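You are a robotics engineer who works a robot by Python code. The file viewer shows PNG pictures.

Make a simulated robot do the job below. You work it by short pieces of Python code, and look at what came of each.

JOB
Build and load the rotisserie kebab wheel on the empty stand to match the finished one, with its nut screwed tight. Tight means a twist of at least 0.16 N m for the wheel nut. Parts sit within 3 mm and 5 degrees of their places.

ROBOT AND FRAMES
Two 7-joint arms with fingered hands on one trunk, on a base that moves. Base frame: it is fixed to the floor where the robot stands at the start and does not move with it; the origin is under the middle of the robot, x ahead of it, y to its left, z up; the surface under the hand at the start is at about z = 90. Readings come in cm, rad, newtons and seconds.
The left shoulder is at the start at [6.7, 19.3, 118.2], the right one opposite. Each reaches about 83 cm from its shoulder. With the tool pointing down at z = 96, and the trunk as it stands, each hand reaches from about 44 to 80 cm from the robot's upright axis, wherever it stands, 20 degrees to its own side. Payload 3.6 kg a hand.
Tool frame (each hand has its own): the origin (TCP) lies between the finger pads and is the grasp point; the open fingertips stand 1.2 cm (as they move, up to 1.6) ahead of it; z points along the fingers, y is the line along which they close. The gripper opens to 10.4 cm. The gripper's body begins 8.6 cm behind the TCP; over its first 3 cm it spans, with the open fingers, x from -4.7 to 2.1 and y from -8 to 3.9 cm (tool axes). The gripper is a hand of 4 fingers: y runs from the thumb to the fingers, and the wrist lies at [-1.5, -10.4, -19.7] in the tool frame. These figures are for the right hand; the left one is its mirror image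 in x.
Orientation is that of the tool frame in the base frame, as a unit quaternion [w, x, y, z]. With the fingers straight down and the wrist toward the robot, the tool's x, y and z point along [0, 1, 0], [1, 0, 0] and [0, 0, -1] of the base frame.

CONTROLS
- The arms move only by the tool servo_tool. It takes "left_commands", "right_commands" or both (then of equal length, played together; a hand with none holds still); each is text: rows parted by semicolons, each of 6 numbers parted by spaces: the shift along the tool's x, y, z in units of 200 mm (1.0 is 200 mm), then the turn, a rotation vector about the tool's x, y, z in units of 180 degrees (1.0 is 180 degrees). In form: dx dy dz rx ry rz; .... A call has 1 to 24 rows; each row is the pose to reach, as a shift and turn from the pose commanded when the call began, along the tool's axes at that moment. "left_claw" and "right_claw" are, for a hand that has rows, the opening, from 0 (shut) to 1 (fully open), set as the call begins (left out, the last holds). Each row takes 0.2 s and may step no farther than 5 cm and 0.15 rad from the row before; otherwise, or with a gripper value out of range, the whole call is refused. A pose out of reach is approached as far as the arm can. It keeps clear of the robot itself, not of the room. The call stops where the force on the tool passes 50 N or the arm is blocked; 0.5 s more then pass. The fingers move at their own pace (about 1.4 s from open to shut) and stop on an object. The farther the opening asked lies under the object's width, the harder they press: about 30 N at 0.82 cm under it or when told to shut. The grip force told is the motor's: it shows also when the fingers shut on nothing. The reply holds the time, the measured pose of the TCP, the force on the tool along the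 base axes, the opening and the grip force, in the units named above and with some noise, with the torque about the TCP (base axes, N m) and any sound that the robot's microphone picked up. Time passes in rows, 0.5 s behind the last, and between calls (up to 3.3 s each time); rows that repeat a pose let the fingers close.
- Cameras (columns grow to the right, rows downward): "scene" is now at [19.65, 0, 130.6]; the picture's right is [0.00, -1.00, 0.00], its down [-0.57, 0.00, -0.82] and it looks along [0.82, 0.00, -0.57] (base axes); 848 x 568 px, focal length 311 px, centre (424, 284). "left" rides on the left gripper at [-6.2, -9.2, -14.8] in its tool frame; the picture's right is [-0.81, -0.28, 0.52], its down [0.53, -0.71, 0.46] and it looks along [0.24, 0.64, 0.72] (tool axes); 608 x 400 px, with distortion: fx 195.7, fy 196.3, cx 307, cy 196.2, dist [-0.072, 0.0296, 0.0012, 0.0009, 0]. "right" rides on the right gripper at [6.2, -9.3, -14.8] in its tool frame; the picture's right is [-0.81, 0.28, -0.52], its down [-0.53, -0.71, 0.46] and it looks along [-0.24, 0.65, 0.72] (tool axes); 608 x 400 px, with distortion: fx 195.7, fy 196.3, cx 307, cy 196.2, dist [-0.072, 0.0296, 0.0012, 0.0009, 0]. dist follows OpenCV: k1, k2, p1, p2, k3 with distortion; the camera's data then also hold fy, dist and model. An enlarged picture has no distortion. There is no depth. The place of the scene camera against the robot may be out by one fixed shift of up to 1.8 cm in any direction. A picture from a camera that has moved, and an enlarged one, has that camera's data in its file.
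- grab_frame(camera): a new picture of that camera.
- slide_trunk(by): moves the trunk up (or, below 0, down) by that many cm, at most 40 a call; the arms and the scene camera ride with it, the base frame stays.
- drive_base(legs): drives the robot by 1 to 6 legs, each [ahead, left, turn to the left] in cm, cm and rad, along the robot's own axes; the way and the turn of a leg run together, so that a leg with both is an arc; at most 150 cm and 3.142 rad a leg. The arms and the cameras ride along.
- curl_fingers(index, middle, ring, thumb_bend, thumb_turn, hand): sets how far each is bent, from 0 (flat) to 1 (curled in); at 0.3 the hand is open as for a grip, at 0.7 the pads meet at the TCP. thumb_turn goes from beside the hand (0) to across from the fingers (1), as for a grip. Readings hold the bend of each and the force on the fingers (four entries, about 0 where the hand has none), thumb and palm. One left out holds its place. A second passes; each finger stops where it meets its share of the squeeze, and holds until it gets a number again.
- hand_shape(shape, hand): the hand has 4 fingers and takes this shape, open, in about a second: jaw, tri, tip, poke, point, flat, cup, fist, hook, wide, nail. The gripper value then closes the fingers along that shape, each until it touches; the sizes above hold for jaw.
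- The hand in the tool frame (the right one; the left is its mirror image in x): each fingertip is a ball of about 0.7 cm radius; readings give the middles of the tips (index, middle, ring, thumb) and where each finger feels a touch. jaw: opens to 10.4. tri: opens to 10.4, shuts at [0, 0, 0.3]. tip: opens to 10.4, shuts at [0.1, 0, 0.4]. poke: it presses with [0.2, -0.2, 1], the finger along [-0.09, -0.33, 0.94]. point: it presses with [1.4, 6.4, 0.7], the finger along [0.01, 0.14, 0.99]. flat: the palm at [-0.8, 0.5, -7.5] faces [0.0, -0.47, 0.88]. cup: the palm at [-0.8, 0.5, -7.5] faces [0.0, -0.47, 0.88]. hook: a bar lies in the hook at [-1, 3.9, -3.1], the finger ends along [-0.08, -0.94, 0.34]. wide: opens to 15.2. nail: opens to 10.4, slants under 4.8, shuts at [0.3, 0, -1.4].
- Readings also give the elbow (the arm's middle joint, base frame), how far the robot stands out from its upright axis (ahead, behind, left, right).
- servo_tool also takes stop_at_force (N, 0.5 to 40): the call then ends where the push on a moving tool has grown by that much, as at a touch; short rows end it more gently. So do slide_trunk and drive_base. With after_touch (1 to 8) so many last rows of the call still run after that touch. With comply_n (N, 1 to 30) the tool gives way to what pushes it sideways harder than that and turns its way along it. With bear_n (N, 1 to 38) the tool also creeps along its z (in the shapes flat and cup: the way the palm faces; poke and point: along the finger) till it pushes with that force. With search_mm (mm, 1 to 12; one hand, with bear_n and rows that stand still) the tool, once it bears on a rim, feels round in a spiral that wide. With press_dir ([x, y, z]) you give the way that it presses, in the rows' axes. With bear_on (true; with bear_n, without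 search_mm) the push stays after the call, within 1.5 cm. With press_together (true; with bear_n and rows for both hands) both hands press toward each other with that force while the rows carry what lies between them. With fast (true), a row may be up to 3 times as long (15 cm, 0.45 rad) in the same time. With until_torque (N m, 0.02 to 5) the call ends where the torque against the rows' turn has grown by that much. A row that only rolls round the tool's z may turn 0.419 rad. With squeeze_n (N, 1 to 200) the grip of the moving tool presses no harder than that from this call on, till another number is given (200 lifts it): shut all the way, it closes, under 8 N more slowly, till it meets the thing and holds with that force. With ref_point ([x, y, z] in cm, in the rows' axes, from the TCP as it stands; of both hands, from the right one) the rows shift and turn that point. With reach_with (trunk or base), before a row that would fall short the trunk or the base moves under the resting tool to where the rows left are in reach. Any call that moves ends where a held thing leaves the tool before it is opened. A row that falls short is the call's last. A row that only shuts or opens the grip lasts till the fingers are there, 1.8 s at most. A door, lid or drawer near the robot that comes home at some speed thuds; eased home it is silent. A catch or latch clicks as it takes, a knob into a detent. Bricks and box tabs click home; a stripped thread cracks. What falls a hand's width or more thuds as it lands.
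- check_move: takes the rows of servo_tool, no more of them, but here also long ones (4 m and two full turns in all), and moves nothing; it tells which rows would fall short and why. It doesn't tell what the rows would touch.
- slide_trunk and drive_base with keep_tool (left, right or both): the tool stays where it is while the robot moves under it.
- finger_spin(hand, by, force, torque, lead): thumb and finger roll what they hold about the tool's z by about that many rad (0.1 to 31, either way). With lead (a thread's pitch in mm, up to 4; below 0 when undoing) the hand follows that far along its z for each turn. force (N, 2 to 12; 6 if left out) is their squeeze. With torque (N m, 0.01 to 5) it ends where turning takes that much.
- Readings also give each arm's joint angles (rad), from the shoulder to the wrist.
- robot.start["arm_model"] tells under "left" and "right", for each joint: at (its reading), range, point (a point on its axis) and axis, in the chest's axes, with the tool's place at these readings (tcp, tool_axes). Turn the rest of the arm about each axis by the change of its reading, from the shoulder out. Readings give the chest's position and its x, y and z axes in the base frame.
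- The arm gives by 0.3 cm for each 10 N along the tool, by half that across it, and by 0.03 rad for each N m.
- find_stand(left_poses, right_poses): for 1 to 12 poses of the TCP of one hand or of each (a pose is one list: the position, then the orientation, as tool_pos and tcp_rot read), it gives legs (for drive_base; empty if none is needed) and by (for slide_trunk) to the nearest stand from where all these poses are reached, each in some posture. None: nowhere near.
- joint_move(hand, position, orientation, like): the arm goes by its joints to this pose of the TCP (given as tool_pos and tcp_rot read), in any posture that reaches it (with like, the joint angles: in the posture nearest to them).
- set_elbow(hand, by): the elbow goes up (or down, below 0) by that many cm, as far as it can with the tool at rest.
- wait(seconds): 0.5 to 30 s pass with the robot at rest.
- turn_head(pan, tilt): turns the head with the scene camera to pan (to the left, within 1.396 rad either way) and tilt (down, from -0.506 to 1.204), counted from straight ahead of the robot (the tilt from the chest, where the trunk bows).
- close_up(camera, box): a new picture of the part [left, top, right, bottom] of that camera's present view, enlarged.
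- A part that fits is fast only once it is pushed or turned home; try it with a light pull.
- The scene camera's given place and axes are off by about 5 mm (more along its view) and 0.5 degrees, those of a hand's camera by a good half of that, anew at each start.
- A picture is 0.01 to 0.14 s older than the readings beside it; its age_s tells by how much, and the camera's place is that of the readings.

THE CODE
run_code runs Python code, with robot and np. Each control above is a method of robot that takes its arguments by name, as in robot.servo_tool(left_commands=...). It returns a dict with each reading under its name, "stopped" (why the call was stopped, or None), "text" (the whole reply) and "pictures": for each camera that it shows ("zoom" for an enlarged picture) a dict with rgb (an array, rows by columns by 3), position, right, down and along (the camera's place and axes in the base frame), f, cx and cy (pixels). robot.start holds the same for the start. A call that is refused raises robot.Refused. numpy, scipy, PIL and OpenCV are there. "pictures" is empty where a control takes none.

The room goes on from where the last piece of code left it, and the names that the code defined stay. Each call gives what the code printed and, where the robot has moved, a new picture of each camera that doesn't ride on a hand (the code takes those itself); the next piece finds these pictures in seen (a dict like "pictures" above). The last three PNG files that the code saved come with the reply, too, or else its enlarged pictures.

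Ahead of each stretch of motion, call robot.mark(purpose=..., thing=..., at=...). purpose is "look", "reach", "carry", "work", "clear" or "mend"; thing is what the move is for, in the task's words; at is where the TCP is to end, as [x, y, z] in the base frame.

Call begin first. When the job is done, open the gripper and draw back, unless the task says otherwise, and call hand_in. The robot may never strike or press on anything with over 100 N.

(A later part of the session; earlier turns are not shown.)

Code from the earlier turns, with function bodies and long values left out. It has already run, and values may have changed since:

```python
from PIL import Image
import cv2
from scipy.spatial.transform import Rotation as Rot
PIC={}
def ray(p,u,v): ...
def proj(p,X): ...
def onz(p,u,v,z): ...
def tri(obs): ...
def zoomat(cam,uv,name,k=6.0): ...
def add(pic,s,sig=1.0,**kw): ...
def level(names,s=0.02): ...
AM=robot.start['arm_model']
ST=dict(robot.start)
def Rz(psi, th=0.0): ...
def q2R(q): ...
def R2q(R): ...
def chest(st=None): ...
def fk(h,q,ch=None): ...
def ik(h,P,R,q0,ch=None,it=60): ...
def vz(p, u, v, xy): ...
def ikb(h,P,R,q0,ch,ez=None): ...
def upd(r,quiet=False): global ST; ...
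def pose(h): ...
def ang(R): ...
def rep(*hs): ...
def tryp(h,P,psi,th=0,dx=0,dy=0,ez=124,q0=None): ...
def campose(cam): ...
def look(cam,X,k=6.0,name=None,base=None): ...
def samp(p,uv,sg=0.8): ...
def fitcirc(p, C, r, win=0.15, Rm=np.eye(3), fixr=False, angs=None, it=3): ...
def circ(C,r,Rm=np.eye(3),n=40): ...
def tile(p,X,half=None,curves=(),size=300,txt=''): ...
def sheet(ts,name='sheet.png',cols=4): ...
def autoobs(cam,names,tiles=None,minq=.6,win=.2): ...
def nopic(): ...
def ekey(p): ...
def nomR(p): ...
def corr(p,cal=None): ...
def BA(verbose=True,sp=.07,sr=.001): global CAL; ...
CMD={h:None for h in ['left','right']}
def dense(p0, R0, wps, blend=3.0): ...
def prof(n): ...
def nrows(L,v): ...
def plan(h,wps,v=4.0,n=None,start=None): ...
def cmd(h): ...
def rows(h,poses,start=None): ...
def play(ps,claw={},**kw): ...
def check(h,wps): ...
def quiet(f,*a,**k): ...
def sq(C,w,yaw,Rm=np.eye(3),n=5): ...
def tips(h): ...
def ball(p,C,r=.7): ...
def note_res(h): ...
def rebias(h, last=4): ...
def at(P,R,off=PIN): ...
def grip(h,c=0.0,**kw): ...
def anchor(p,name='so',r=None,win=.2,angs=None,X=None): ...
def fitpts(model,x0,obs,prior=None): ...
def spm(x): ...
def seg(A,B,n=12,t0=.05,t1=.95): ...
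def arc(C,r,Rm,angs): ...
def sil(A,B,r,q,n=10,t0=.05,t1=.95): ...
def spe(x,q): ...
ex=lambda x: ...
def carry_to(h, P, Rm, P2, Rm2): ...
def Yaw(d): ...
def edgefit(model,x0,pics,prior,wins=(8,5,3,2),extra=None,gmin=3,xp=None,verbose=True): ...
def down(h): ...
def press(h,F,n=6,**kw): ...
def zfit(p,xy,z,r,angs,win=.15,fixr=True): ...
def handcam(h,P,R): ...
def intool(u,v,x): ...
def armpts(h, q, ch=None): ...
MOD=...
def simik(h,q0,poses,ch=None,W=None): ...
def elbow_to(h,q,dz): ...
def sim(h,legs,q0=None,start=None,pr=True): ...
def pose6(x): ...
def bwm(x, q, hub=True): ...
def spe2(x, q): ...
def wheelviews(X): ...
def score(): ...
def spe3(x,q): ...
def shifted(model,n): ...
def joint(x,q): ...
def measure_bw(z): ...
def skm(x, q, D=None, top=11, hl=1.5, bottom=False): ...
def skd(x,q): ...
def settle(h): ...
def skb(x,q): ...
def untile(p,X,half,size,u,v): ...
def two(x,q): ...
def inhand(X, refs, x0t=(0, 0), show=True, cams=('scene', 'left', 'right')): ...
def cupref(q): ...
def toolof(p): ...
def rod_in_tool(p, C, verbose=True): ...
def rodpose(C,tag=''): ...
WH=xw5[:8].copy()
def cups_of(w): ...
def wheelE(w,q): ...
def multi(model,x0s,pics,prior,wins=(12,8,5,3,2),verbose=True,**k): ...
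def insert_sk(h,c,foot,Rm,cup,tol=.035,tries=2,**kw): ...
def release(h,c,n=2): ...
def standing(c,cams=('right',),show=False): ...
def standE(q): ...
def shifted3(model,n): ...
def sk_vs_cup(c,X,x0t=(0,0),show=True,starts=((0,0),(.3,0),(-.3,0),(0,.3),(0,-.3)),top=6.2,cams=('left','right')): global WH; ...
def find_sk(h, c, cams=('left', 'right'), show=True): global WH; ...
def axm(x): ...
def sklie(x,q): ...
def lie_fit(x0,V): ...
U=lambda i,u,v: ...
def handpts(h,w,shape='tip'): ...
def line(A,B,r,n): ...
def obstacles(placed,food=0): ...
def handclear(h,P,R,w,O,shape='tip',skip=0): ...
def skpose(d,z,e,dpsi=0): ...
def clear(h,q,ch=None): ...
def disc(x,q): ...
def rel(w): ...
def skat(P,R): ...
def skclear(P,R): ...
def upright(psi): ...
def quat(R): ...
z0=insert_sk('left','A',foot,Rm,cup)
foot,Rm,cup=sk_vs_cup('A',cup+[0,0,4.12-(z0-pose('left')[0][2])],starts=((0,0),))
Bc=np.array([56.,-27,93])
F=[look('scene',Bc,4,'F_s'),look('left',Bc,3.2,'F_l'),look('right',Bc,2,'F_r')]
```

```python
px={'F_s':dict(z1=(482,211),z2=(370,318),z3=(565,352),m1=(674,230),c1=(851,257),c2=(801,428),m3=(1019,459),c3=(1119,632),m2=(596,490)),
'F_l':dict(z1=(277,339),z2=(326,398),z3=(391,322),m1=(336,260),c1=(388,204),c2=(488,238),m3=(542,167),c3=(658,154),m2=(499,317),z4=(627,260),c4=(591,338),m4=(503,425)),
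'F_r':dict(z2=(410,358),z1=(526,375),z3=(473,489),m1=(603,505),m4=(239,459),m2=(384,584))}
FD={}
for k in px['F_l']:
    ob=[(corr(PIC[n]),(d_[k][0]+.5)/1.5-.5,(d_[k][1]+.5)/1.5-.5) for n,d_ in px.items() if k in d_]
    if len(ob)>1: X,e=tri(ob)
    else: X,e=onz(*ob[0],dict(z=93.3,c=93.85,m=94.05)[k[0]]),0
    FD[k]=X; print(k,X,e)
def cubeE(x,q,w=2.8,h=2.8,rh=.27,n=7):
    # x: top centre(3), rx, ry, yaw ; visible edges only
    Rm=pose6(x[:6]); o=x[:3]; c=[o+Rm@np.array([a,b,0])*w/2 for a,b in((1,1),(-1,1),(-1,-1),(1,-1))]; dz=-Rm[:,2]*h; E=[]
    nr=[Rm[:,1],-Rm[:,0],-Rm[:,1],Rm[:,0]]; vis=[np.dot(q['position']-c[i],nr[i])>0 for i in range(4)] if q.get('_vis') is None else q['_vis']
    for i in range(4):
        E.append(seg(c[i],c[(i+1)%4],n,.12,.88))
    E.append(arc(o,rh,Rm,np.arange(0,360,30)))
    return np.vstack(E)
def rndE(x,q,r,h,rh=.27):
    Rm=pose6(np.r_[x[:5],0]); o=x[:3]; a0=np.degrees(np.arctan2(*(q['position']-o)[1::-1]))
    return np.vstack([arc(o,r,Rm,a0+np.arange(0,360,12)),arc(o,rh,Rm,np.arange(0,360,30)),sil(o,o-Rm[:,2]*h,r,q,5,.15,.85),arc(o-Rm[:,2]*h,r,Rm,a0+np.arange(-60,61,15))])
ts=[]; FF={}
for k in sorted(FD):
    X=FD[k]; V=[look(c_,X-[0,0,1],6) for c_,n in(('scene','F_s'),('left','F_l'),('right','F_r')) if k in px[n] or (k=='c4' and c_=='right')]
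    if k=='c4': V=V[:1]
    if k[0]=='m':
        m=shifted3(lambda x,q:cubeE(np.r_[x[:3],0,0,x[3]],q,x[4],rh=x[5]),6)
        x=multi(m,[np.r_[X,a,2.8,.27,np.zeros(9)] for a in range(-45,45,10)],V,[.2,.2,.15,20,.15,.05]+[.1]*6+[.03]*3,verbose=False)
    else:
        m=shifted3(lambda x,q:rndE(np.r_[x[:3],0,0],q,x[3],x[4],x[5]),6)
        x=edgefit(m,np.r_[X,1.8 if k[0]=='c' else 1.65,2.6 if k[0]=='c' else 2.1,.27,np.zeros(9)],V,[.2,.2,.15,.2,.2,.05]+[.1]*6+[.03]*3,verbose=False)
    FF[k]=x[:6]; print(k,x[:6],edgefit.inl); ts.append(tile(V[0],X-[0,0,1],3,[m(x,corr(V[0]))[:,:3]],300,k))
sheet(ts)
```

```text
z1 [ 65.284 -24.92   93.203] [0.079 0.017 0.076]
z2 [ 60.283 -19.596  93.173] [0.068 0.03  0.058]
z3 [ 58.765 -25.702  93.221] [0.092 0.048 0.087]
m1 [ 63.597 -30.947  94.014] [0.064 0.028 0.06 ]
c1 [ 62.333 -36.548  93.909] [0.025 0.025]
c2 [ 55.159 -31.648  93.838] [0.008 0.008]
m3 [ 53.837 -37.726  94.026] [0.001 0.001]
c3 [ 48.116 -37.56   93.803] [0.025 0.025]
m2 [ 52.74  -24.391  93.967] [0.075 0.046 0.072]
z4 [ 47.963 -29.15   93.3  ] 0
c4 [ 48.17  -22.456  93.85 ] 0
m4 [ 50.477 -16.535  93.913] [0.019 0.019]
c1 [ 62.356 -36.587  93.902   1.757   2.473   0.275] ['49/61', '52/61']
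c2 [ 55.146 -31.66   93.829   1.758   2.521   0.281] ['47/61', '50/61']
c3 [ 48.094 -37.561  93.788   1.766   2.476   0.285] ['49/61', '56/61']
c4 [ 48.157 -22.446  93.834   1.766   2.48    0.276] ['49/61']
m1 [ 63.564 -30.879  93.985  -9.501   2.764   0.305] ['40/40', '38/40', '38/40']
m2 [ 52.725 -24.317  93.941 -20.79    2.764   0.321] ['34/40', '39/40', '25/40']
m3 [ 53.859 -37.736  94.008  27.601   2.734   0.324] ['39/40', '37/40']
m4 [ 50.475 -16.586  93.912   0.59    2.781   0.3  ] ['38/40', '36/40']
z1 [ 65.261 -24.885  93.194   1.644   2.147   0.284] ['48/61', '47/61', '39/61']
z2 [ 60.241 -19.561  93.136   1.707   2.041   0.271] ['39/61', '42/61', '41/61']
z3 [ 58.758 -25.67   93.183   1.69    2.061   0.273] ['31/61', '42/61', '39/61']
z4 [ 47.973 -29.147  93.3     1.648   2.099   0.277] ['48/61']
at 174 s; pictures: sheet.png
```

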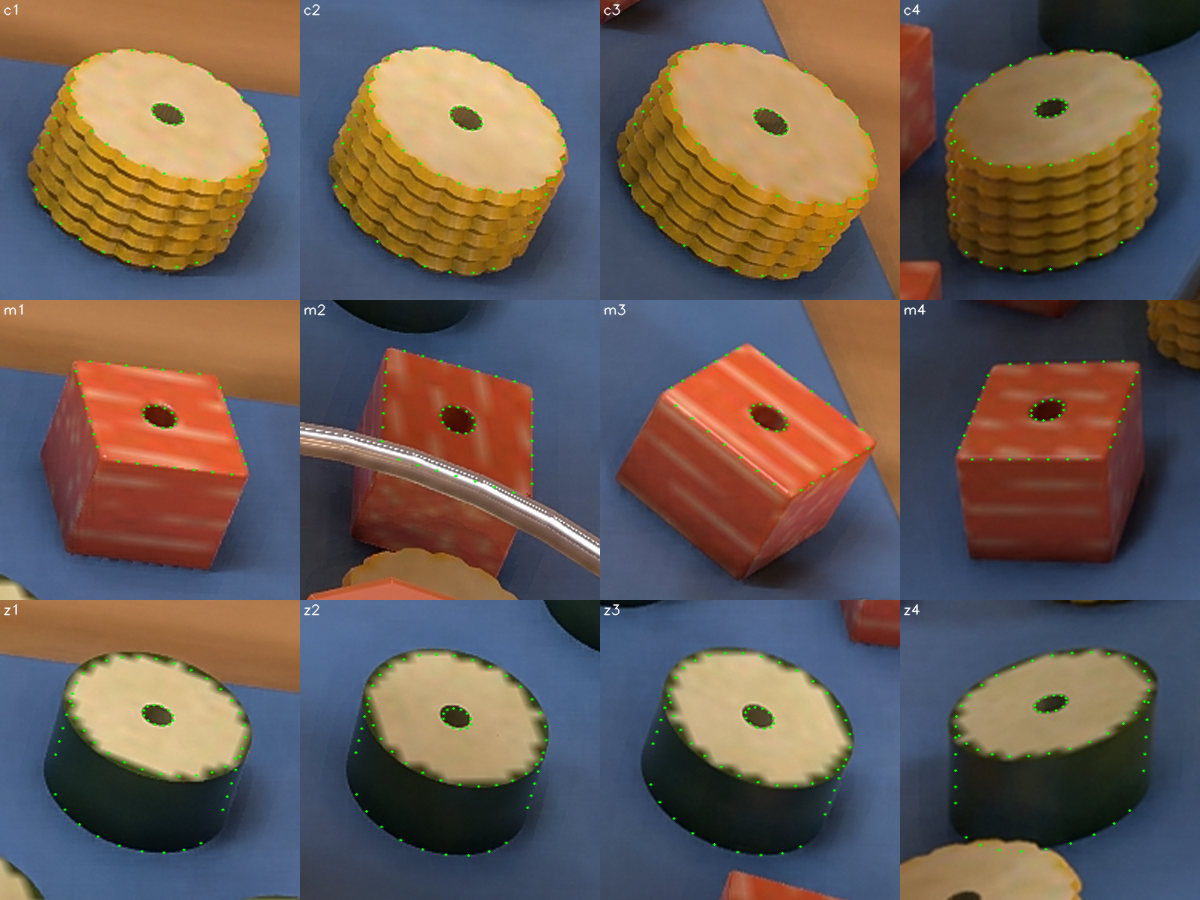

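```python
print(AM['right']['range'])
FF['z4'][:3]=[48.0,-29.35,93.19]
HT=dict(m=2.8,z=2.05,c=2.6); RD=dict(m=1.39,z=1.68,c=1.8)
def foodO(k):
    X=FF[k][:3]; h=HT[k[0]]
    if k[0]=='m': B=sq(X,2.78,FF[k][3],n=6)
    else: B=circ(X,RD[k[0]],n=20)
    return np.vstack([np.c_[B-[0,0,z],np.zeros(len(B))] for z in(0,h/2)])
def pickpose(k,psi,th=0):
    dz={'m':.95,'z':.9,'c':1.0}[k[0]]; return at(FF[k][:3]-[0,0,dz],Rz(psi,th))
def freeyaw(k,left,psis):
    O=np.vstack([foodO(j) for j in left if j!=k]+[[[0,0,0,0]]]); return [round(handclear('right',*pickpose(k,p),2*RD[k[0]]+1.4,O,'tri')[0],1) for p in psis]
for k in ['m1','m2','m3','m4']:
    ps_=FF[k][3]+np.array([-90,0,90,180]); print(k,ps_.round(),freeyaw(k,list(FF),ps_),freeyaw(k,[j for j in FF if j[0]!='m'],ps_))
ps_=np.arange(-30,151,15); print(ps_)
for k in sorted(FF):
    if k[0]!='m': print(k,np.array(freeyaw(k,[j for j in FF if j[0] in('zc' if k[0]=='z' else 'c')],ps_)))
nopic()
```

```text
[[-1.15192, 2.96706], [-0.40143, 2.56563], [-2.56563, 2.56563], [0.03491, 2.51327], [-2.86234, 2.86234], [-2.00713, 2.00713], [-3.00197, 3.00197]]
m1 [-100.  -10.   80.  170.] [np.float64(-0.1), np.float64(2.3), np.float64(-0.2), np.float64(1.8)] [np.float64(-0.1), np.float64(2.3), np.float64(-0.2), np.float64(1.8)]
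m2 [-111.  -21.   69.  159.] [np.float64(1.2), np.float64(-0.4), np.float64(1.7), np.float64(-0.7)] [np.float64(1.2), np.float64(-0.4), np.float64(1.7), np.float64(-0.7)]
m3 [-62.  28. 118. 208.] [np.float64(1.6), np.float64(0.7), np.float64(0.8), np.float64(0.1)] [np.float64(1.6), np.float64(0.7), np.float64(0.8), np.float64(0.1)]
m4 [-89.   1.  91. 181.] [np.float64(0.2), np.float64(3.4), np.float64(0.8), np.float64(2.4)] [np.float64(0.2), np.float64(3.4), np.float64(0.8), np.float64(2.4)]
[-30 -15   0  15  30  45  60  75  90 105 120 135 150]
c1 [2.  2.4 3.1 4.1 5.1 6.2 5.8 4.7 3.6 2.7 2.  1.8 1.9]
c2 [1.9 1.9 2.4 3.  2.5 2.4 2.8 3.6 4.5 3.4 2.6 2.  2. ]
c3 [5.  4.  3.  2.4 2.3 2.3 2.4 2.9 3.8 4.6 5.  5.2 5.5]
c4 [4.8 5.3 6.1 6.5 7.1 7.3 7.7 6.8 5.9 5.1 4.7 4.7 5.1]
z1 [1.3 0.9 0.4 0.5 1.  1.8 2.7 2.8 1.8 1.1 0.8 0.9 0.8]
z2 [0.8 1.2 2.1 3.  2.  1.1 0.4 0.1 0.3 1.  1.1 0.9 1.2]
z3 [ 0.8  0.2  0.1  0.1  0.3  0.3 -0.   0.1 -0.   0.3  1.1  2.1  1.7]
z4 [0.7 0.8 0.7 1.3 2.1 1.2 0.4 0.  0.2 0.1 0.6 1.5 0.9]
at 174 s; pictures: none.png
```

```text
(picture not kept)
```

```python
qr=np.array(ST['right_joint angles']); qf=qr.copy(); qf[4]+=np.pi; qf[5]*=-1; qf[6]+=np.pi
qf,e,_=ik('right',*pose('right'),qf); print(qf,e)
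WH[:6]=[43.735,13.71,95.91,0.1,-0.1,79.2]; CS=cups_of(WH)
def cyc(k,psi,c,psi2,q0,th=0,th2=None,pr=True):
    th2=th if th2 is None else th2
    G=pickpose(k,psi,th); up=(G[0]+[0,0,9],G[1]); T=(np.r_[CS[c][:2],115.5],Rz(psi2,th2)); mid=(np.array([54,-6,114.]),Rz((psi+psi2)/2,(th+th2)/2))
    print(k,psi,c,psi2); q=sim('right',[[mid+(5,),up+(3,),G],[up+(3,),mid+(5,),T],[(np.r_[CS[c][:2],105],T[1])],[T]],q0=q0,pr=pr); return q
for a in [('m4',91,'A',78),('m2',69,'C',78),('m3',28,'D',-12),('m1',-10,'B',-12),('m3',28,'B',78),('m3',118,'B',168)]:
    q=cyc(*a,qf)
nopic()
```

```text
[ 2.204  0.742 -2.104  1.728  1.866 -0.605  0.386] 6.688439045270934e-05
m4 91 A 78
 -> [ 50.5 -16.6  93.3] [91.  0.  0.] model 7.0 curtain 50.8 err 0.001 margin j3 0.47 el [ 29. -41. 124.] q [ 1.61  0.85 -1.83  1.48  2.16 -0.87 -1.3 ]
 -> [ 49.4  12.6 115.5] [78.  0. -0.] model 7.0 curtain 32.6 err 0.001 margin j2 0.64 el [ 37. -24. 139.] q [ 2.14  0.23 -1.85  1.54  2.04 -0.76 -0.19]
 -> [ 49.4  12.6 105. ] [78. -0. -0.] model 4.5 curtain 32.6 err 0.001 margin j3 0.58 el [ 38. -23. 134.] q [ 1.99  0.2  -1.99  1.55  1.89 -0.57 -0.16]
 -> [ 49.4  12.6 115.5] [78. -0. -0.] model 4.8 curtain 32.6 err 0.001 margin j3 0.59 el [ 37. -24. 139.] q [ 2.14  0.23 -1.85  1.54  2.04 -0.76 -0.19]
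m2 69 C 78
 -> [ 52.7 -24.3  93.4] [69. -0.  0.] model 10.5 curtain 51.1 err 0.001 margin j3 0.47 el [ 26. -44. 126.] q [ 1.65  1.   -1.89  1.47  2.18 -0.72 -1.13]
 -> [ 38.1  14.8 115.5] [78.  0. -0.] model 9.3 curtain 33.0 err 0.001 margin j4 0.57 el [ 34. -23. 144.] q [ 2.33  0.2  -1.91  1.94  1.8  -0.58  0.34]
 -> [ 38.1  14.8 105. ] [78. -0.  0.] model 2.0 curtain 33.0 err 0.001 margin j3 0.44 el [ 37. -20. 140.] q [ 2.2   0.1  -2.12  1.95  1.35 -0.39  0.68]
 -> [ 38.1  14.8 115.5] [78. -0. -0.] model 2.4 curtain 33.0 err 0.001 margin j3 0.45 el [ 34. -23. 145.] q [ 2.36  0.19 -1.94  1.94  1.83 -0.55  0.33]
m3 28 D -12
 -> [ 53.9 -37.7  93.4] [28. -0.  0.] model 10.4 curtain 51.9 err 0.001 margin j3 0.02 el [ 22. -47. 130.] q [ 1.95  1.16 -2.36  1.49  2.13 -0.34 -0.58]
 -> [ 42.6   8.  115.5] [-12.   0.  -0.] model 10.2 curtain 34.1 err 0.001 margin j3 0.02 el [ 31. -17. 149.] q [ 2.53 -0.01 -1.98  1.97  1.55 -1.27  2.12]
 -> [ 42.6   8.  105. ] [-12.   0.   0.] model 0.3 curtain 34.1 err 0.000 margin j2 0.27 el [ 34. -13. 144.] q [ 2.34 -0.13 -2.16  1.98  1.32 -1.18  2.36]
 -> [ 42.6   8.  115.5] [-12.  -0.  -0.] model 0.9 curtain 34.1 err 0.000 margin j2 0.28 el [ 31. -16. 149.] q [ 2.53 -0.01 -1.99  1.97  1.56 -1.26  2.12]
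m1 -10 B -12
 -> [ 63.6 -30.9  93.4] [-10.   0.  -0.] model 12.0 curtain 48.0 err 0.001 margin j3 0.02 el [ 32. -38. 132.] q [ 1.99  0.7  -2.51  1.39  1.01 -0.46  1.43]
 -> [ 44.8  19.4 115.5] [-12.  -0.   0.] model 9.7 curtain 22.5 err 0.001 margin j3 0.02 el [ 31.  -7. 146.] q [ 2.44 -0.33 -1.95  1.48  1.66 -1.31  1.96]
 -> [ 44.8  19.4 105. ] [-12.  -0.  -0.] model 0.2 curtain 22.5 err 0.001 margin j2 0.02 el [ 34.  -5. 139.] q [ 2.17 -0.38 -2.05  1.49  1.4  -1.3   2.12]
 -> [ 44.8  19.4 115.5] [-12.  -0.   0.] model 0.8 curtain 22.5 err 0.001 margin j2 0.03 el [ 32.  -7. 144.] q [ 2.34 -0.3  -1.87  1.48  1.55 -1.41  1.96]
m3 28 B 78
 -> [ 53.9 -37.7  93.4] [28. -0.  0.] model 11.8 curtain 51.8 err 0.001 margin j3 0.34 el [ 21. -48. 128.] q [ 1.86  1.19 -2.21  1.49  2.01 -0.39 -0.51]
 -> [ 44.8  19.4 115.5] [78.  0. -0.] model 10.1 curtain 27.0 err 0.001 margin j3 0.33 el [ 37. -19. 140.] q [ 2.18  0.07 -1.84  1.56  1.94 -0.71  0.05]
 -> [ 44.8  19.4 105. ] [78. -0. -0.] model 0.2 curtain 27.0 err 0.001 margin j2 0.41 el [ 38. -17. 136.] q [ 2.04  0.01 -2.02  1.57  1.76 -0.5   0.14]
 -> [ 44.8  19.4 115.5] [78. -0.  0.] model 0.8 curtain 27.0 err 0.000 margin j2 0.42 el [ 36. -19. 140.] q [ 2.18  0.06 -1.84  1.56  1.94 -0.71  0.05]
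m3 118 B 168
 -> [ 53.9 -37.7  93.4] [118.  -0.  -0.] model 11.7 curtain 50.0 err 0.041 margin j6 0.17 el [ 33. -35. 122.] q [ 1.51  0.62 -1.67  0.36  2.2  -1.73 -2.37]
 -> [ 44.8  19.4 115.5] [168.   0.  -0.] model 8.4 curtain 35.8 err 0.450 margin j4 0.02 el [ 35.  -5. 130.] q [ 1.86 -0.38 -1.94  0.05  2.68 -1.99 -2.24]
 -> [ 44.8  19.4 105. ] [168.  -0.  -0.] model 4.4 curtain 35.9 err 0.448 margin j4 0.02 el [ 35.  -5. 125.] q [ 1.67 -0.38 -1.84  0.05  2.45 -1.94 -2.36]
 -> [ 44.8  19.4 115.5] [168.  -0.  -0.] model 4.6 curtain 35.7 err 0.452 margin j4 0.02 el [ 35.  -5. 131.] q [ 1.86 -0.38 -1.75  0.05  2.49 -1.99 -2.24]
at 174 s; pictures: none.png
```

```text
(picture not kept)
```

```python
P0,R0=cmd('left')
for P,psi,th in [((47,35,106),-70,0),((52,33,106),-75,0),((50,34,104),-60,0),((56,32,106),-90,0),((52,34,106),-55,0),((50,33,105),-70,-15),((50,33,105),-70,15)]:
    G=(np.array(P,float),Rz(psi,th)); c=handcam('left',*G)
    print(P,psi,th,'cam',c['position'].round(),[proj(c,CS[k]+[0,0,13.5])[0].round().tolist() for k in 'ABCD'],'tcp',proj(c,G[0])[0].round())
    sim('left',[[(P0+[0,0,8],R0,2),(np.array([51,27,115.]),Rz((psi-45)/2,0),3),G]])
Image.fromarray(np.asarray(campose('left')['rgb']).astype(np.uint8)).save('a.png')
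```

```text
(47, 35, 106) -70 0 cam [ 38.  42. 121.] [[274.0, 71.0], [300.0, 79.0], [353.0, 26.0], [316.0, 29.0]] tcp [308. 234.]
 -> [ 47.  35. 106.] [-70.  -0.  -0.] model 4.5 curtain -0.3 err 0.001 margin j1 0.21 el [ 17.  49. 132.] q [-0.94  1.81  0.96  1.6   2.28 -1.06 -1.22]
(52, 33, 106) -75 0 cam [ 44.  40. 121.] [[292.0, 65.0], [331.0, 67.0], [386.0, 8.0], [335.0, 20.0]] tcp [308. 234.]
 -> [ 52.  33. 106.] [-75.  -0.  -0.] model 4.5 curtain 0.3 err 0.001 margin j1 0.08 el [ 23.  46. 132.] q [-1.07  2.01  1.04  1.38  2.39 -1.1  -1.34]
(50, 34, 104) -60 0 cam [ 40.  39. 119.] [[308.0, 31.0], [339.0, 39.0], [427.0, -41.0], [368.0, -26.0]] tcp [308. 234.]
 -> [ 50.  34. 104.] [-60.  -0.  -0.] model 4.5 curtain 0.5 err 0.001 margin j1 0.16 el [ 19.  48. 132.] q [-0.99  1.87  0.93  1.58  2.26 -0.88 -1.07]
(56, 32, 106) -90 0 cam [ 50.  41. 121.] [[284.0, 70.0], [332.0, 59.0], [369.0, 7.0], [316.0, 29.0]] tcp [308. 234.]
 -> [ 56.  32. 106.] [-90.  -0.  -0.] model 4.5 curtain -0.2 err 0.000 margin j1 0.02 el [ 29.  41. 133.] q [-1.13  2.29  0.97  0.99  2.61 -1.32 -1.7 ]
(52, 34, 106) -55 0 cam [ 42.  38. 121.] [[345.0, 32.0], [384.0, 47.0], [495.0, -42.0], [417.0, -29.0]] tcp [308. 234.]
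 -> [ 52.  34. 106.] [-55.  -0.  -0.] model 4.5 curtain 0.6 err 0.001 margin j1 0.20 el [ 19.  48. 133.] q [-0.95  1.91  0.93  1.55  2.24 -0.87 -0.96]
(50, 33, 105) -70 -15 cam [ 45.  41. 121.] [[305.0, 67.0], [343.0, 79.0], [402.0, 45.0], [354.0, 40.0]] tcp [308. 234.]
 -> [ 50.  33. 105.] [-70. -15.   0.] model 4.5 curtain -1.6 err 0.000 margin j1 0.02 el [ 25.  45. 132.] q [-1.13  2.09  1.01  1.22  2.53 -1.26 -1.26]
(50, 33, 105) -70 15 cam [ 38.  38. 118.] [[265.0, 57.0], [289.0, 57.0], [344.0, -41.0], [302.0, -11.0]] tcp [308. 234.]
 -> [ 50.  33. 105.] [-70.  15.  -0.] model 4.5 curtain 1.7 err 0.001 margin j1 0.21 el [ 16.  49. 131.] q [-0.94  1.78  0.94  1.77  2.07 -0.77 -1.18]
at 174 s; pictures: a.png
```

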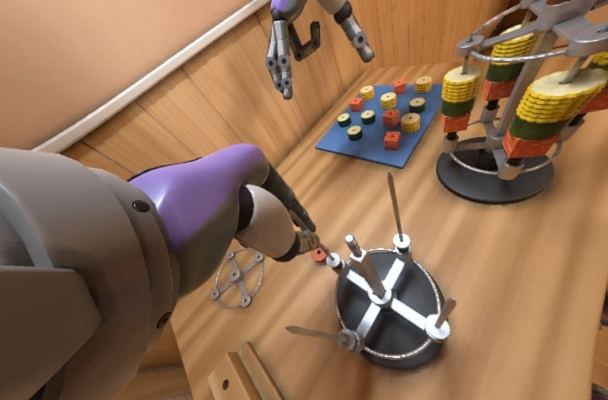

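```python
RS=[]
for c in 'ABCD':
    for psi in ([-12,32,78] if c in 'BD' else [32,78]):
        for z in(105,116):
            q=ik('right',np.r_[CS[c][:2],z],Rz(psi),np.array([2.18,0.06,-1.84,1.56,1.94,-0.71,0.05+np.radians(78-psi)]))[0]; RS.append(armpts('right',q))
RS=np.vstack(RS); RS=RS[RS[:,1]>8]
ql=np.array(ST['left_joint angles']); rng=np.random.default_rng(1); res=[]
tp=np.array([CS[k]+[0,0,z] for k in 'ABCD' for z in(16,5)])
for i in range(6000):
    P=np.array([rng.uniform(35,65),rng.uniform(24,42),rng.uniform(102,122)]); psi,th,pt=rng.uniform(-90,-20),rng.uniform(-25,25),rng.uniform(-10,35)
    R=Rz(psi,th)@Rot.from_rotvec([-np.radians(pt),0,0]).as_matrix(); c=handcam('left',P,R); uv=proj(c,tp)
    if not np.all((uv[:,1]>35)&(uv[:,0]<560)&(uv[:,0]>200)&((uv[:,0]>345)|(uv[:,1]<135))): continue
    q,e,_=ik('left',P,R,ql); cl=clear('left',q)
    if e>.002 or cl[1]<2.8 or cl[0]<4: continue
    S=np.vstack([armpts('left',q),np.c_[P+handpts('left',2)[:,:3]@R.T,handpts('left',2)[:,3]]]); dr=(np.linalg.norm(S[:,None,:3]-RS[None,:,:3],axis=2)-S[:,3:]-RS[None,:,3]).min()
    rg=np.array(AM['left']['range']); mg=np.minimum(q-rg[:,0],rg[:,1]-q).min()
    if dr>4 and mg>.1: res.append((np.linalg.norm(c['position']-[43.7,13.7,112]),P.round(1),round(psi),round(th),round(pt),c['position'].round(),round(dr,1),np.round(cl,1),uv[::2].round().tolist()))
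res.sort(key=lambda t:t[0]); print(len(res))
for r_ in res[:14]: print(*r_)
nopic()
```

```text
47
25.726654971125043 [ 57.7  24.8 117. ] -72 12 13 [ 46.  34. 128.] 5.1 [16.8  3.5] [[380.0, 127.0], [444.0, 137.0], [519.0, 50.0], [425.0, 70.0]]
26.292996371504167 [ 45.4  33.1 109.1] -24 -9 26 [ 30.  35. 119.] 5.2 [8.3 4. ] [[407.0, 93.0], [399.0, 112.0], [523.0, 67.0], [496.0, 56.0]]
26.613523572251726 [ 56.1  24.8 114.4] -50 -20 -8 [ 51.  30. 132.] 5.4 [17.4  5.4] [[397.0, 150.0], [442.0, 210.0], [525.0, 184.0], [463.0, 129.0]]
26.964901672442288 [ 55.1  26.7 114.1] -54 -17 -8 [ 50.  32. 131.] 5.6 [16.7  4.8] [[384.0, 126.0], [429.0, 178.0], [507.0, 145.0], [447.0, 101.0]]
27.212979686410847 [ 53.6  28.1 114.8] -59 -7 -1 [ 45.  34. 131.] 5.0 [15.8  3.3] [[365.0, 118.0], [408.0, 155.0], [485.0, 110.0], [423.0, 83.0]]
27.76406908162118 [ 51.7  29.9 114.3] -56 -9 -6 [ 44.  34. 131.] 4.6 [15.3  2.9] [[353.0, 102.0], [391.0, 140.0], [465.0, 100.0], [412.0, 69.0]]
27.77283395839362 [ 57.6  24.5 118.6] -56 -5 -9 [ 50.  28. 135.] 5.0 [19.7  7.8] [[403.0, 147.0], [455.0, 202.0], [544.0, 156.0], [468.0, 109.0]]
28.037393047405402 [ 43.4  31.6 109.6] -24 -24 30 [ 28.  36. 120.] 5.6 [7.4 3.8] [[404.0, 135.0], [393.0, 149.0], [491.0, 142.0], [478.0, 128.0]]
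28.18152798993942 [ 52.9  25.1 117.6] -65 -10 1 [ 45.  32. 133.] 4.5 [16.4  4.4] [[353.0, 156.0], [396.0, 193.0], [457.0, 152.0], [402.0, 123.0]]
28.335161160902278 [ 58.4  28.8 115. ] -64 -3 -1 [ 50.  34. 130.] 6.6 [19.   3.6] [[394.0, 98.0], [456.0, 127.0], [544.0, 65.0], [453.0, 53.0]]
28.438926478805165 [ 57.   25.4 117.4] -39 -21 -3 [ 50.  30. 134.] 6.3 [20.   4.1] [[423.0, 184.0], [455.0, 251.0], [556.0, 243.0], [497.0, 175.0]]
28.46426879096281 [ 40.9  33.3 107.8] -22 -16 15 [ 28.  36. 121.] 5.5 [8.1 4.2] [[387.0, 81.0], [377.0, 101.0], [472.0, 83.0], [463.0, 63.0]]
28.51942643844049 [ 55.4  24.5 119.8] -58 -7 3 [ 46.  31. 135.] 5.4 [19.3  4.9] [[389.0, 169.0], [434.0, 215.0], [511.0, 175.0], [447.0, 136.0]]
28.988466309500485 [ 51.2  25.7 119.7] -23 -22 -6 [ 44.  29. 137.] 4.1 [18.3  3.6] [[394.0, 192.0], [395.0, 251.0], [478.0, 265.0], [463.0, 199.0]]
at 174 s; pictures: none.png
```

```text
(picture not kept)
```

```python
Rpark=Rz(-68,5)@Rot.from_rotvec([-np.radians(8),0,0]).as_matrix(); Gpark=(np.array([57.5,26.,116]),Rpark)
WL=[(P0+[0,0,8],R0,2.5),Gpark]; q=sim('left',[WL]); c=handcam('left',*Gpark); print(c['position'],proj(c,tp).round().tolist())
O=obstacles('ABCD'); print(min(handclear('left',P,R,2,O)[0] for P,R in plan('left',WL,v=1)))
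G=pickpose('m4',90.6); Gp=(G[0]+[0,0,6],G[1])
qt=ik('right',*Gp,np.array([1.75,0.8,-1.85,1.5,2.16,-0.87,-1.2]))[0]; print(qt)
Of=np.vstack([foodO(j) for j in FF]+[np.c_[MOD,np.zeros(len(MOD))]])
for s in np.linspace(0,1,13):
    qq=qr+(qt-qr)*s; P,R,J=fk('right',qq)[:3]; print(P.round(1),R[:,2].round(2),np.round(clear('right',qq),1),handclear('right',P,R,10,Of,'tri')[::3],J[3].round())
nopic()
```

```text
-> [ 57.5  26.  116. ] [-69.   5.  -8.] model 4.5 curtain 3.6 err 0.001 margin j1 0.16 el [ 24.  45. 135.] q [-0.99  2.09  1.19  1.42  2.38 -1.01 -1.09]
[ 46.394  33.682 128.863] [[381.0, 120.0], [409.0, 174.0], [444.0, 139.0], [460.0, 202.0], [526.0, 63.0], [516.0, 153.0], [433.0, 68.0], [450.0, 135.0]]
0.47
[ 1.763  0.895 -1.86   1.569  2.185 -0.93  -1.202]
[ 55.8  -8.2 112.1] [-0.14  0.22 -0.97] [14.2 54.5] (np.float64(8.93), np.float64(20.53)) [ 30. -39. 138.]
[ 55.3  -3.9 114.8] [-0.25  0.56 -0.79] [14.3 53.6] (np.float64(9.91), np.float64(22.66)) [ 30. -39. 137.]
[ 56.7  -1.4 118.4] [-0.24  0.83 -0.5 ] [15.2 53.5] (np.float64(14.18), np.float64(25.34)) [ 30. -39. 136.]
[ 59.6  -1.1 121.8] [-0.09  0.98 -0.17] [15.2 54. ] (np.float64(16.1), np.float64(27.31)) [ 30. -40. 135.]
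[ 63.5  -2.8 123.8] [0.15 0.98 0.11] [14.1 55.1] (np.float64(17.35), np.float64(27.02)) [ 30. -40. 134.]
[ 67.4  -6.3 123.9] [0.45 0.85 0.29] [13.4 56.6] (np.float64(18.61), np.float64(25.88)) [ 30. -40. 134.]
[ 70.4 -10.6 121.6] [0.73 0.61 0.31] [13.4 58.2] (np.float64(19.53), np.float64(23.63)) [ 30. -40. 133.]
[ 71.6 -15.  117.4] [0.93 0.33 0.18] [13.7 59.6] (np.float64(18.77), np.float64(19.38)) [ 30. -41. 132.]
[ 70.7 -18.5 112. ] [ 0.99  0.07 -0.08] [13.5 60.6] (np.float64(13.92), np.float64(14.68)) [ 30. -41. 131.]
[ 67.5 -20.5 106.4] [ 0.91 -0.11 -0.4 ] [12.5 61.2] (np.float64(8.62), np.float64(10.64)) [ 30. -41. 130.]
[ 62.5 -20.7 101.9] [ 0.69 -0.18 -0.7 ] [11.9 61.4] (np.float64(5.13), np.float64(7.67)) [ 29. -41. 129.]
[ 56.5 -19.2  99.3] [ 0.36 -0.14 -0.92] [ 9.4 61.1] (np.float64(4.34), np.float64(6.56)) [ 29. -42. 129.]
[ 50.5 -16.6  99.3] [-0.  0. -1.] [ 7.  60.5] (np.float64(4.53), np.float64(7.98)) [ 29. -42. 128.]
at 174 s; pictures: none.png
```

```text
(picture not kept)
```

```python
Sx=campose('scene'); Lx=campose('left'); Rx=campose('right')
ims=[]
cur={}
for p in (Sx,Lx,Rx):
    im=cv2.resize(np.asarray(p['rgb']).astype(np.uint8),None,fx=1.5,fy=1.5); ims.append(im)
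for im,n in zip(ims,'abc'): Image.fromarray(im).save(n+'.png')
```

```text
at 174 s; pictures: a.png, b.png, c.png
```

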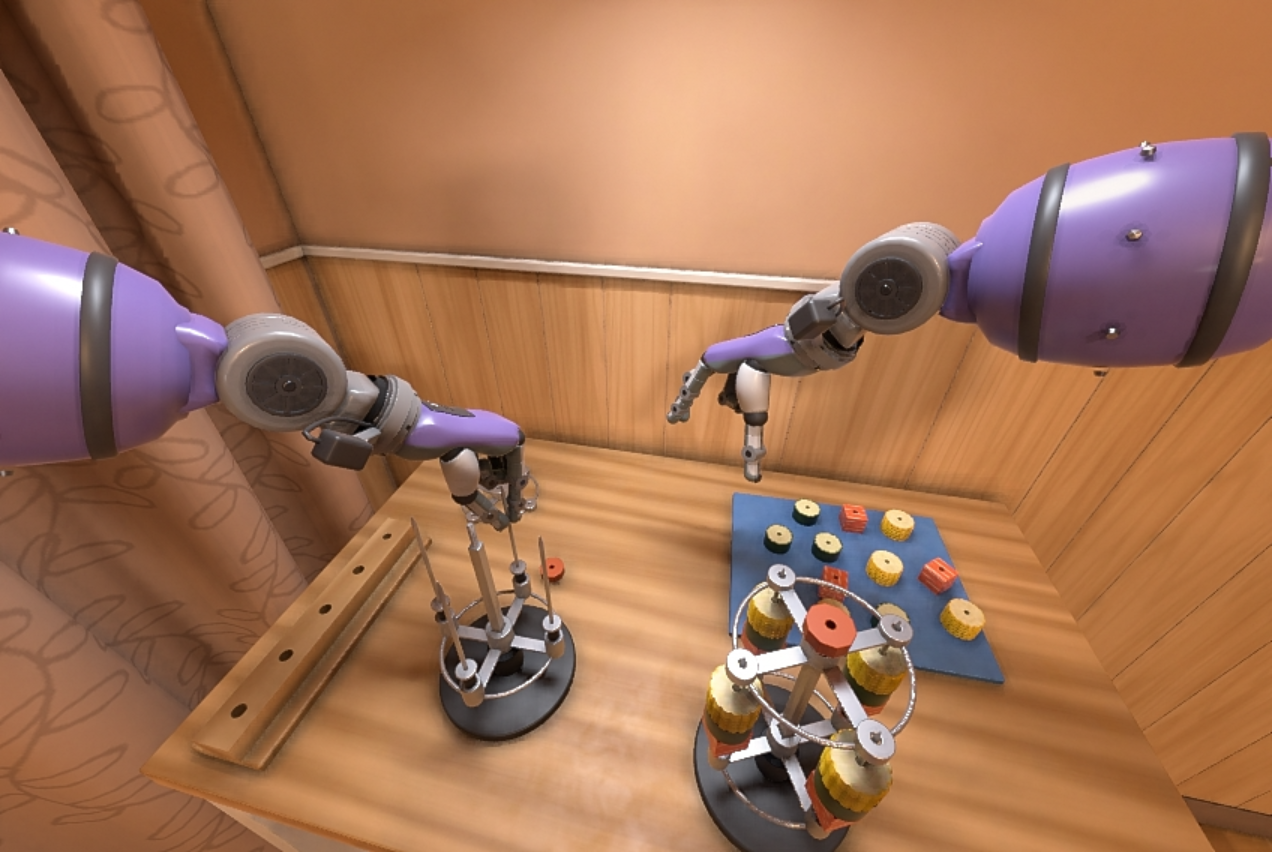

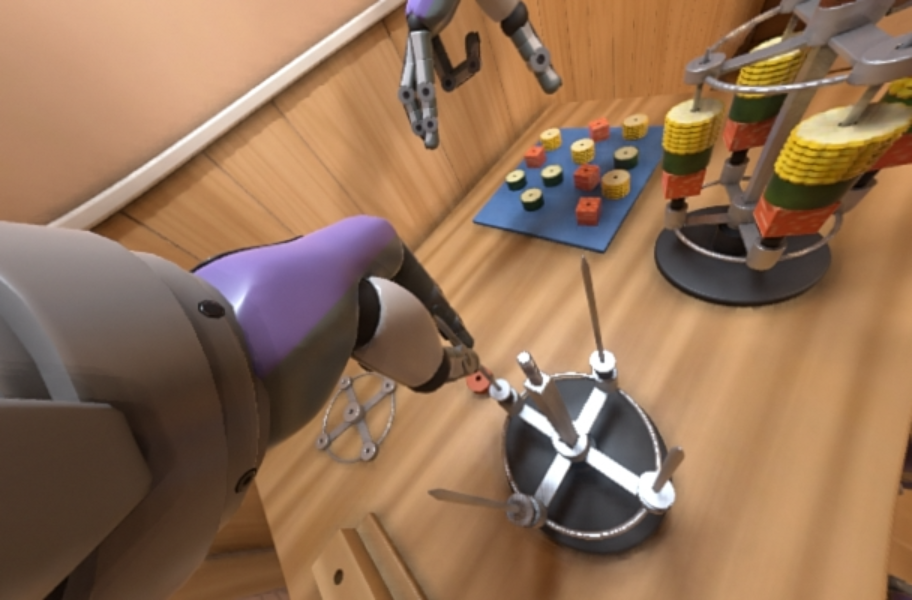

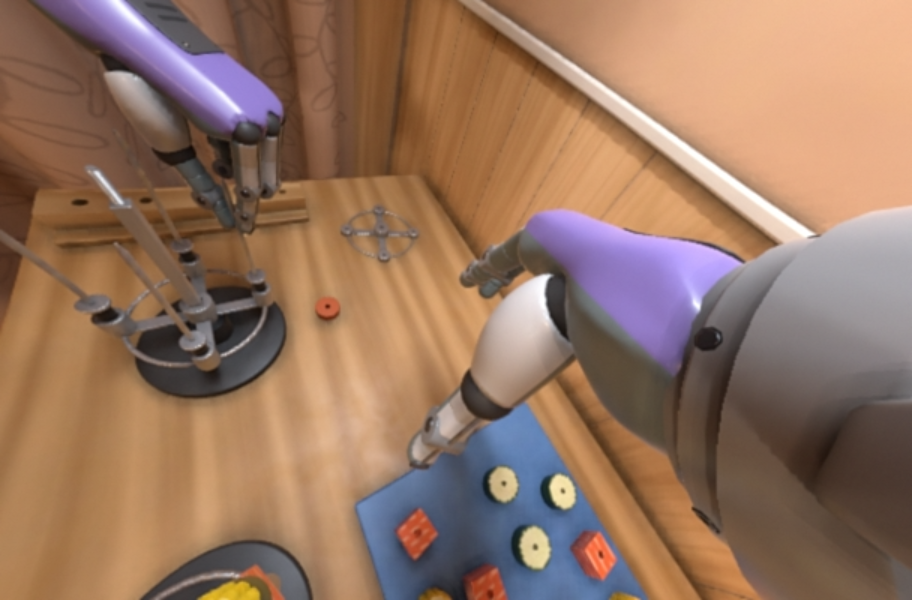

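```python
nw=np.array([np.cos(np.radians(-13)),np.sin(np.radians(-13)),0])
def r2(p,u,v):
    o,d=ray(corr(p),u/1.5,v/1.5); return np.array([o@nw,o[2]]),np.array([d@nw,d[2]])
L=[r2(Sx,600,275),r2(Lx,232,132),r2(Rx,640,135)]
A=np.array([[-d[1],d[0]] for o,d in L]); A/=np.linalg.norm(A,axis=1)[:,None]; b=np.array([a@o for a,(o,d) in zip(A,L)])
s=np.linalg.lstsq(A,b,rcond=None)[0]; print('rail n,z',s,A@s-b)
print('table far edge',[onz(corr(Sx),u/1.5,v/1.5,90.3)@nw for u,v in[(600,450),(1000,503)]])
nopic()
```

```text
rail n,z [ 82.735 120.098] [ 0.06   0.033 -0.092]
table far edge [np.float64(78.83234401130922), np.float64(79.98900154657139)]
at 174 s; pictures: none.png
```

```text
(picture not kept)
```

```python
robot.mark(purpose='clear',thing='skewer',at=Gpark[0].tolist())
release('left',.19,n=2)
r=play({'left':plan('left',WL,v=3),'right':[cmd('right')]},claw={'right':4.3/10.4})
Gp=(G[0]+[0,0,4.5],G[1]); qt=ik('right',*Gp,qt)[0]
robot.mark(purpose='reach',thing='meat cube',at=Gp[0].tolist())
r=upd(robot.joint_move(hand='right',position=Gp[0].tolist(),orientation=quat(Gp[1]),like=qt.tolist())); CMD['right']=None
print(pose('right')[0],ST['right_joint angles'],ST['right_elbow'],ST['right_width'],ST['right_fingertips'],ST['right_ft_force'])
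Image.fromarray(np.hstack([cv2.resize(np.asarray(campose(c)['rgb']).astype(np.uint8),None,fx=1.5,fy=1.5) for c in('left','right')])).save('a.png')
```

```text
l at [ 49.81  12.68 107.39] err [-0.002  0.093 -0.046] rot err [0.  0.3 0.2] F [1.0, 0.0, -0.1] w 2.06 g 0.0 el [ 26.  43. 137.] q [-0.84  2.22  0.81  1.97  1.85 -0.45  0.08]
["left joints allow a turn about the tool's z of: [1.396, 0.0]"]
l at [ 57.33  26.11 115.75] err [-0.17  0.11 -0.25] rot err [-0.2  0.3 -0.2] F [-0.4, -0.9, -0.6] w 2.06 g 0.1 el [ 24.  45. 135.] q [-0.95  2.1   1.12  1.43  2.42 -0.99 -1.1 ]
r at [ 56.05  -8.13 112.03] err [ 0.05 -0.13  0.03] rot err [-0.   0.1 -0.3] F [-0.6, -0.4, 0.2] w 4.37 g 0.0 el [ 30. -39. 138.] q [ 2.21  0.75 -2.11  1.74 -1.28  0.61 -2.75]
["left joints allow a turn about the tool's z of: [1.047, -0.698]", "right joints allow a turn about the tool's z of: [2.793, -0.175]"]
[ 50.4  -16.5   97.89] [1.665, 0.901, -1.77, 1.555, 2.122, -0.942, -1.197] [28.48, -41.86, 126.15] 4.39 [[0.78, 2.75, 0.39], [-0.89, 2.85, 0.25], [-2.52, -0.72, -5.54], [0.0, -2.88, 0.29]] [0.8, -0.3, -0.5]
at 182 s; pictures: scene, a.png
```

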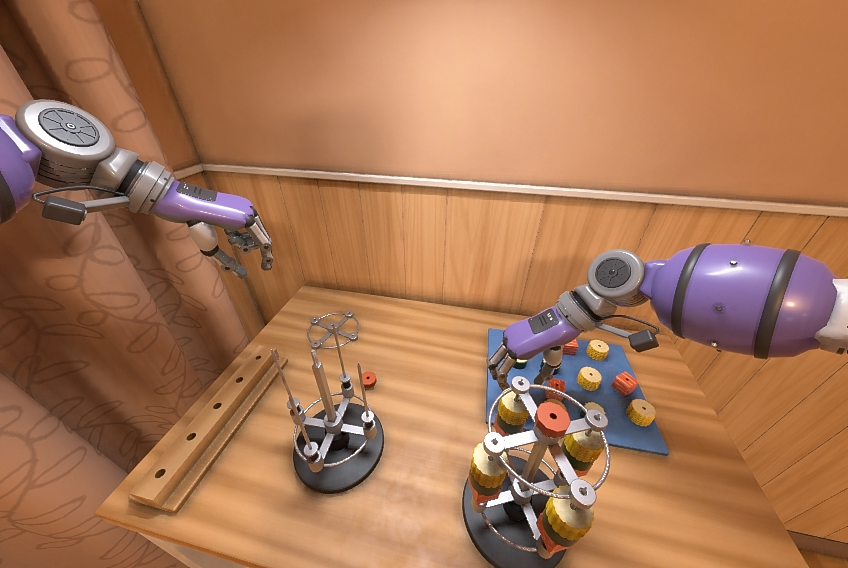

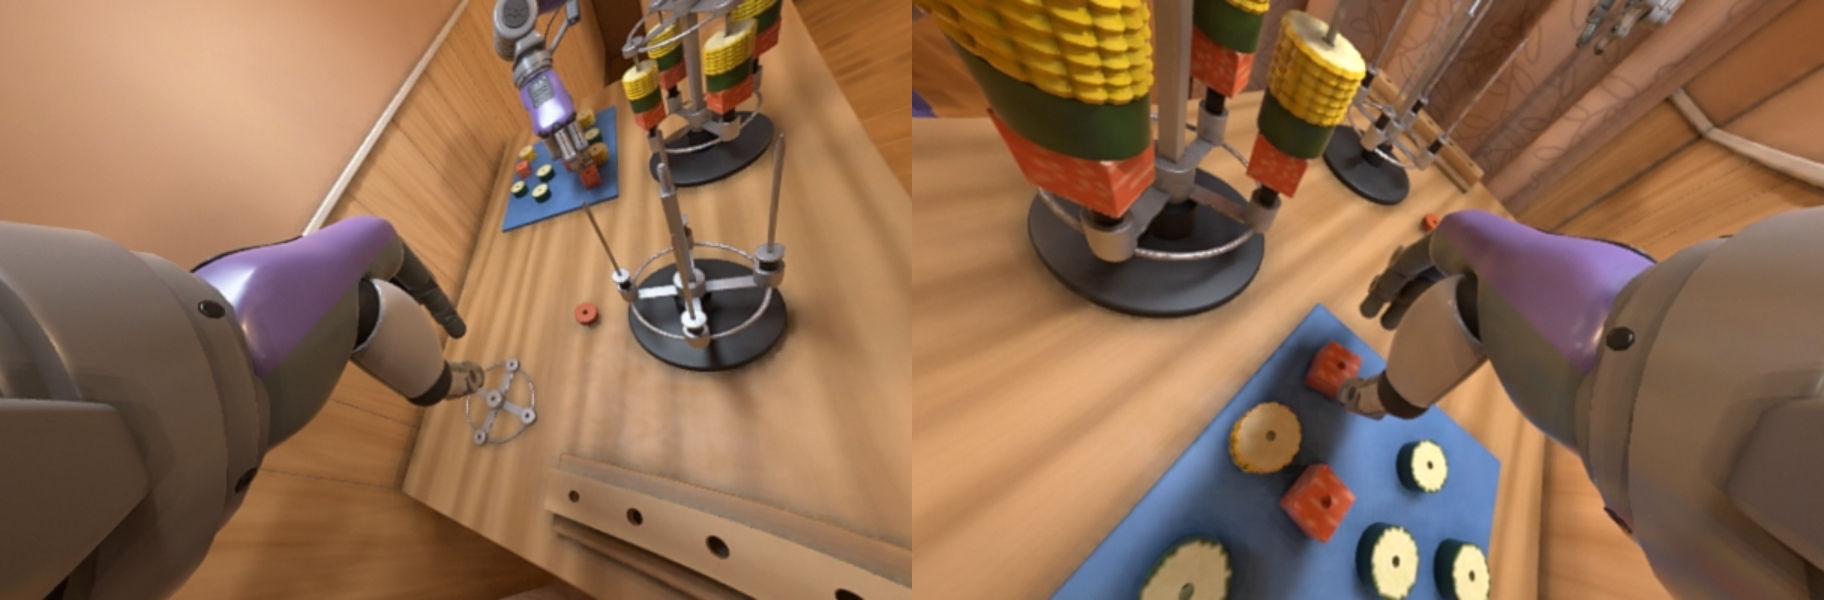

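```python
def foodE(k,x,q):
    if k[0]=='m': return cubeE(x,q,2.77,rh=.3)
    return rndE(x,q,RD[k[0]]-(.035 if k[0]=='c' else 0),HT[k[0]]-(.1 if k[0]=='c' else 0),.277)
def board_fit(k,cam='right',wide=False):
    x0=np.r_[FF[k][:3],0,0,FF[k][3] if k[0]=='m' else 0]; p=look(cam,x0[:3]-[0,0,.7],4)
    st=[x0+[a,b,0,0,0,0] for a in(-.4,0,.4) for b in(-.4,0,.4)] if wide else [x0]
    x=multi(lambda x,q:foodE(k,x,q),st,[p],[.5,.5,.02,.05,.05,6],wins=(12,8,5,3,2),verbose=False); n,N=map(int,edgefit.inl[0].split('/'))
    print(k,'board fit',x[[0,1,2,5]],'moved',(x-x0)[[0,1,5]],edgefit.inl)
    return x,n/N,tile(p,x[:3]-[0,0,.7],3.6,[foodE(k,x,corr(p))[:,:3]],380,k)
def in_hand(k,x0=None):
    # pose of the held piece in tool axes, from the hand camera
    P,R=pose('right'); x0=np.r_[P+R@INH[0],0,0,INH[1]] if x0 is None else x0
    p=look('right',x0[:3]-[0,0,.7],4); x=multi(lambda x,q:foodE(k,x,q),[x0+[a,b,0,0,0,0] for a in(-.2,0,.2) for b in(-.2,0,.2)],[p],[.3,.3,.05,2,2,4],wins=(10,6,3,2),verbose=False)
    P,R=toolof(p); o=R.T@(x[:3]-P); print('in hand',o,'tilt',x[3:5],'yaw',x[5].round(1),edgefit.inl)
    return x,o,tile(p,x[:3]-[0,0,.7],3.6,[foodE(k,x,corr(p))[:,:3]],380,k)
NAME=dict(m='meat cube',z='courgette slice',c='corn slice')
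def take(k,psi,sq_n=7,minq=.55):
    x,g,t1=board_fit(k,wide=True)
    if g<minq or np.hypot(*(x[:2]-FF[k][:2]))>.6: print('CHECK'); sheet([t1]); return None
    FF[k][:2]=x[:2]
    if k[0]=='m': psi+=x[5]-FF[k][3]; FF[k][3]=x[5]
    G=pickpose(k,psi); robot.mark(purpose='reach',thing=NAME[k[0]],at=G[0].tolist())
    play({'right':plan('right',[G],v=2.2)})
    grip('right',(2*RD[k[0]]-.9)/10.4,squeeze_n=sq_n)
    xh,o,t2=in_hand(k,x); sheet([t1,t2]); return xh,o
res=take('m4',90.6)
```

```text
m4 board fit [ 50.559 -16.489  93.918   0.558] moved [ 0.084  0.097 -0.032] ['25/40']
r at [ 50.64 -16.45  93.27] err [ 0.081  0.039 -0.062] rot err [ 0.  -0.1  0.1] F [-0.4, 0.3, -0.6] w 4.39 g 0.1 el [ 29. -41. 124.] q [ 1.56  0.86 -1.76  1.48  2.11 -0.9  -1.27]
["right joints allow a turn about the tool's z of: [0.524, -2.094]"]
r at [ 50.64 -16.49  93.26] err [ 0.081 -0.001 -0.072] rot err [ 0.  -0.1  0. ] F [-0.1, 0.1, -0.2] w 2.54 g 7.2 el [ 29. -41. 124.] q [ 1.56  0.86 -1.76  1.48  2.11 -0.89 -1.27]
["right joints allow a turn about the tool's z of: [0.524, -2.094]"]
tips [[0.91, 1.95, 0.42], [-0.9, 1.99, 0.27], [-2.5, -0.65, -6.03], [0.0, -1.93, 0.32]] ff [2.7, 2.0, 0.1, 0.0, 4.5, 0.0]
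in hand [ 0.266  0.025 -0.734] tilt [-1.117  0.548] yaw 1.4 ['28/40']
at 185 s; pictures: scene, sheet.png
```

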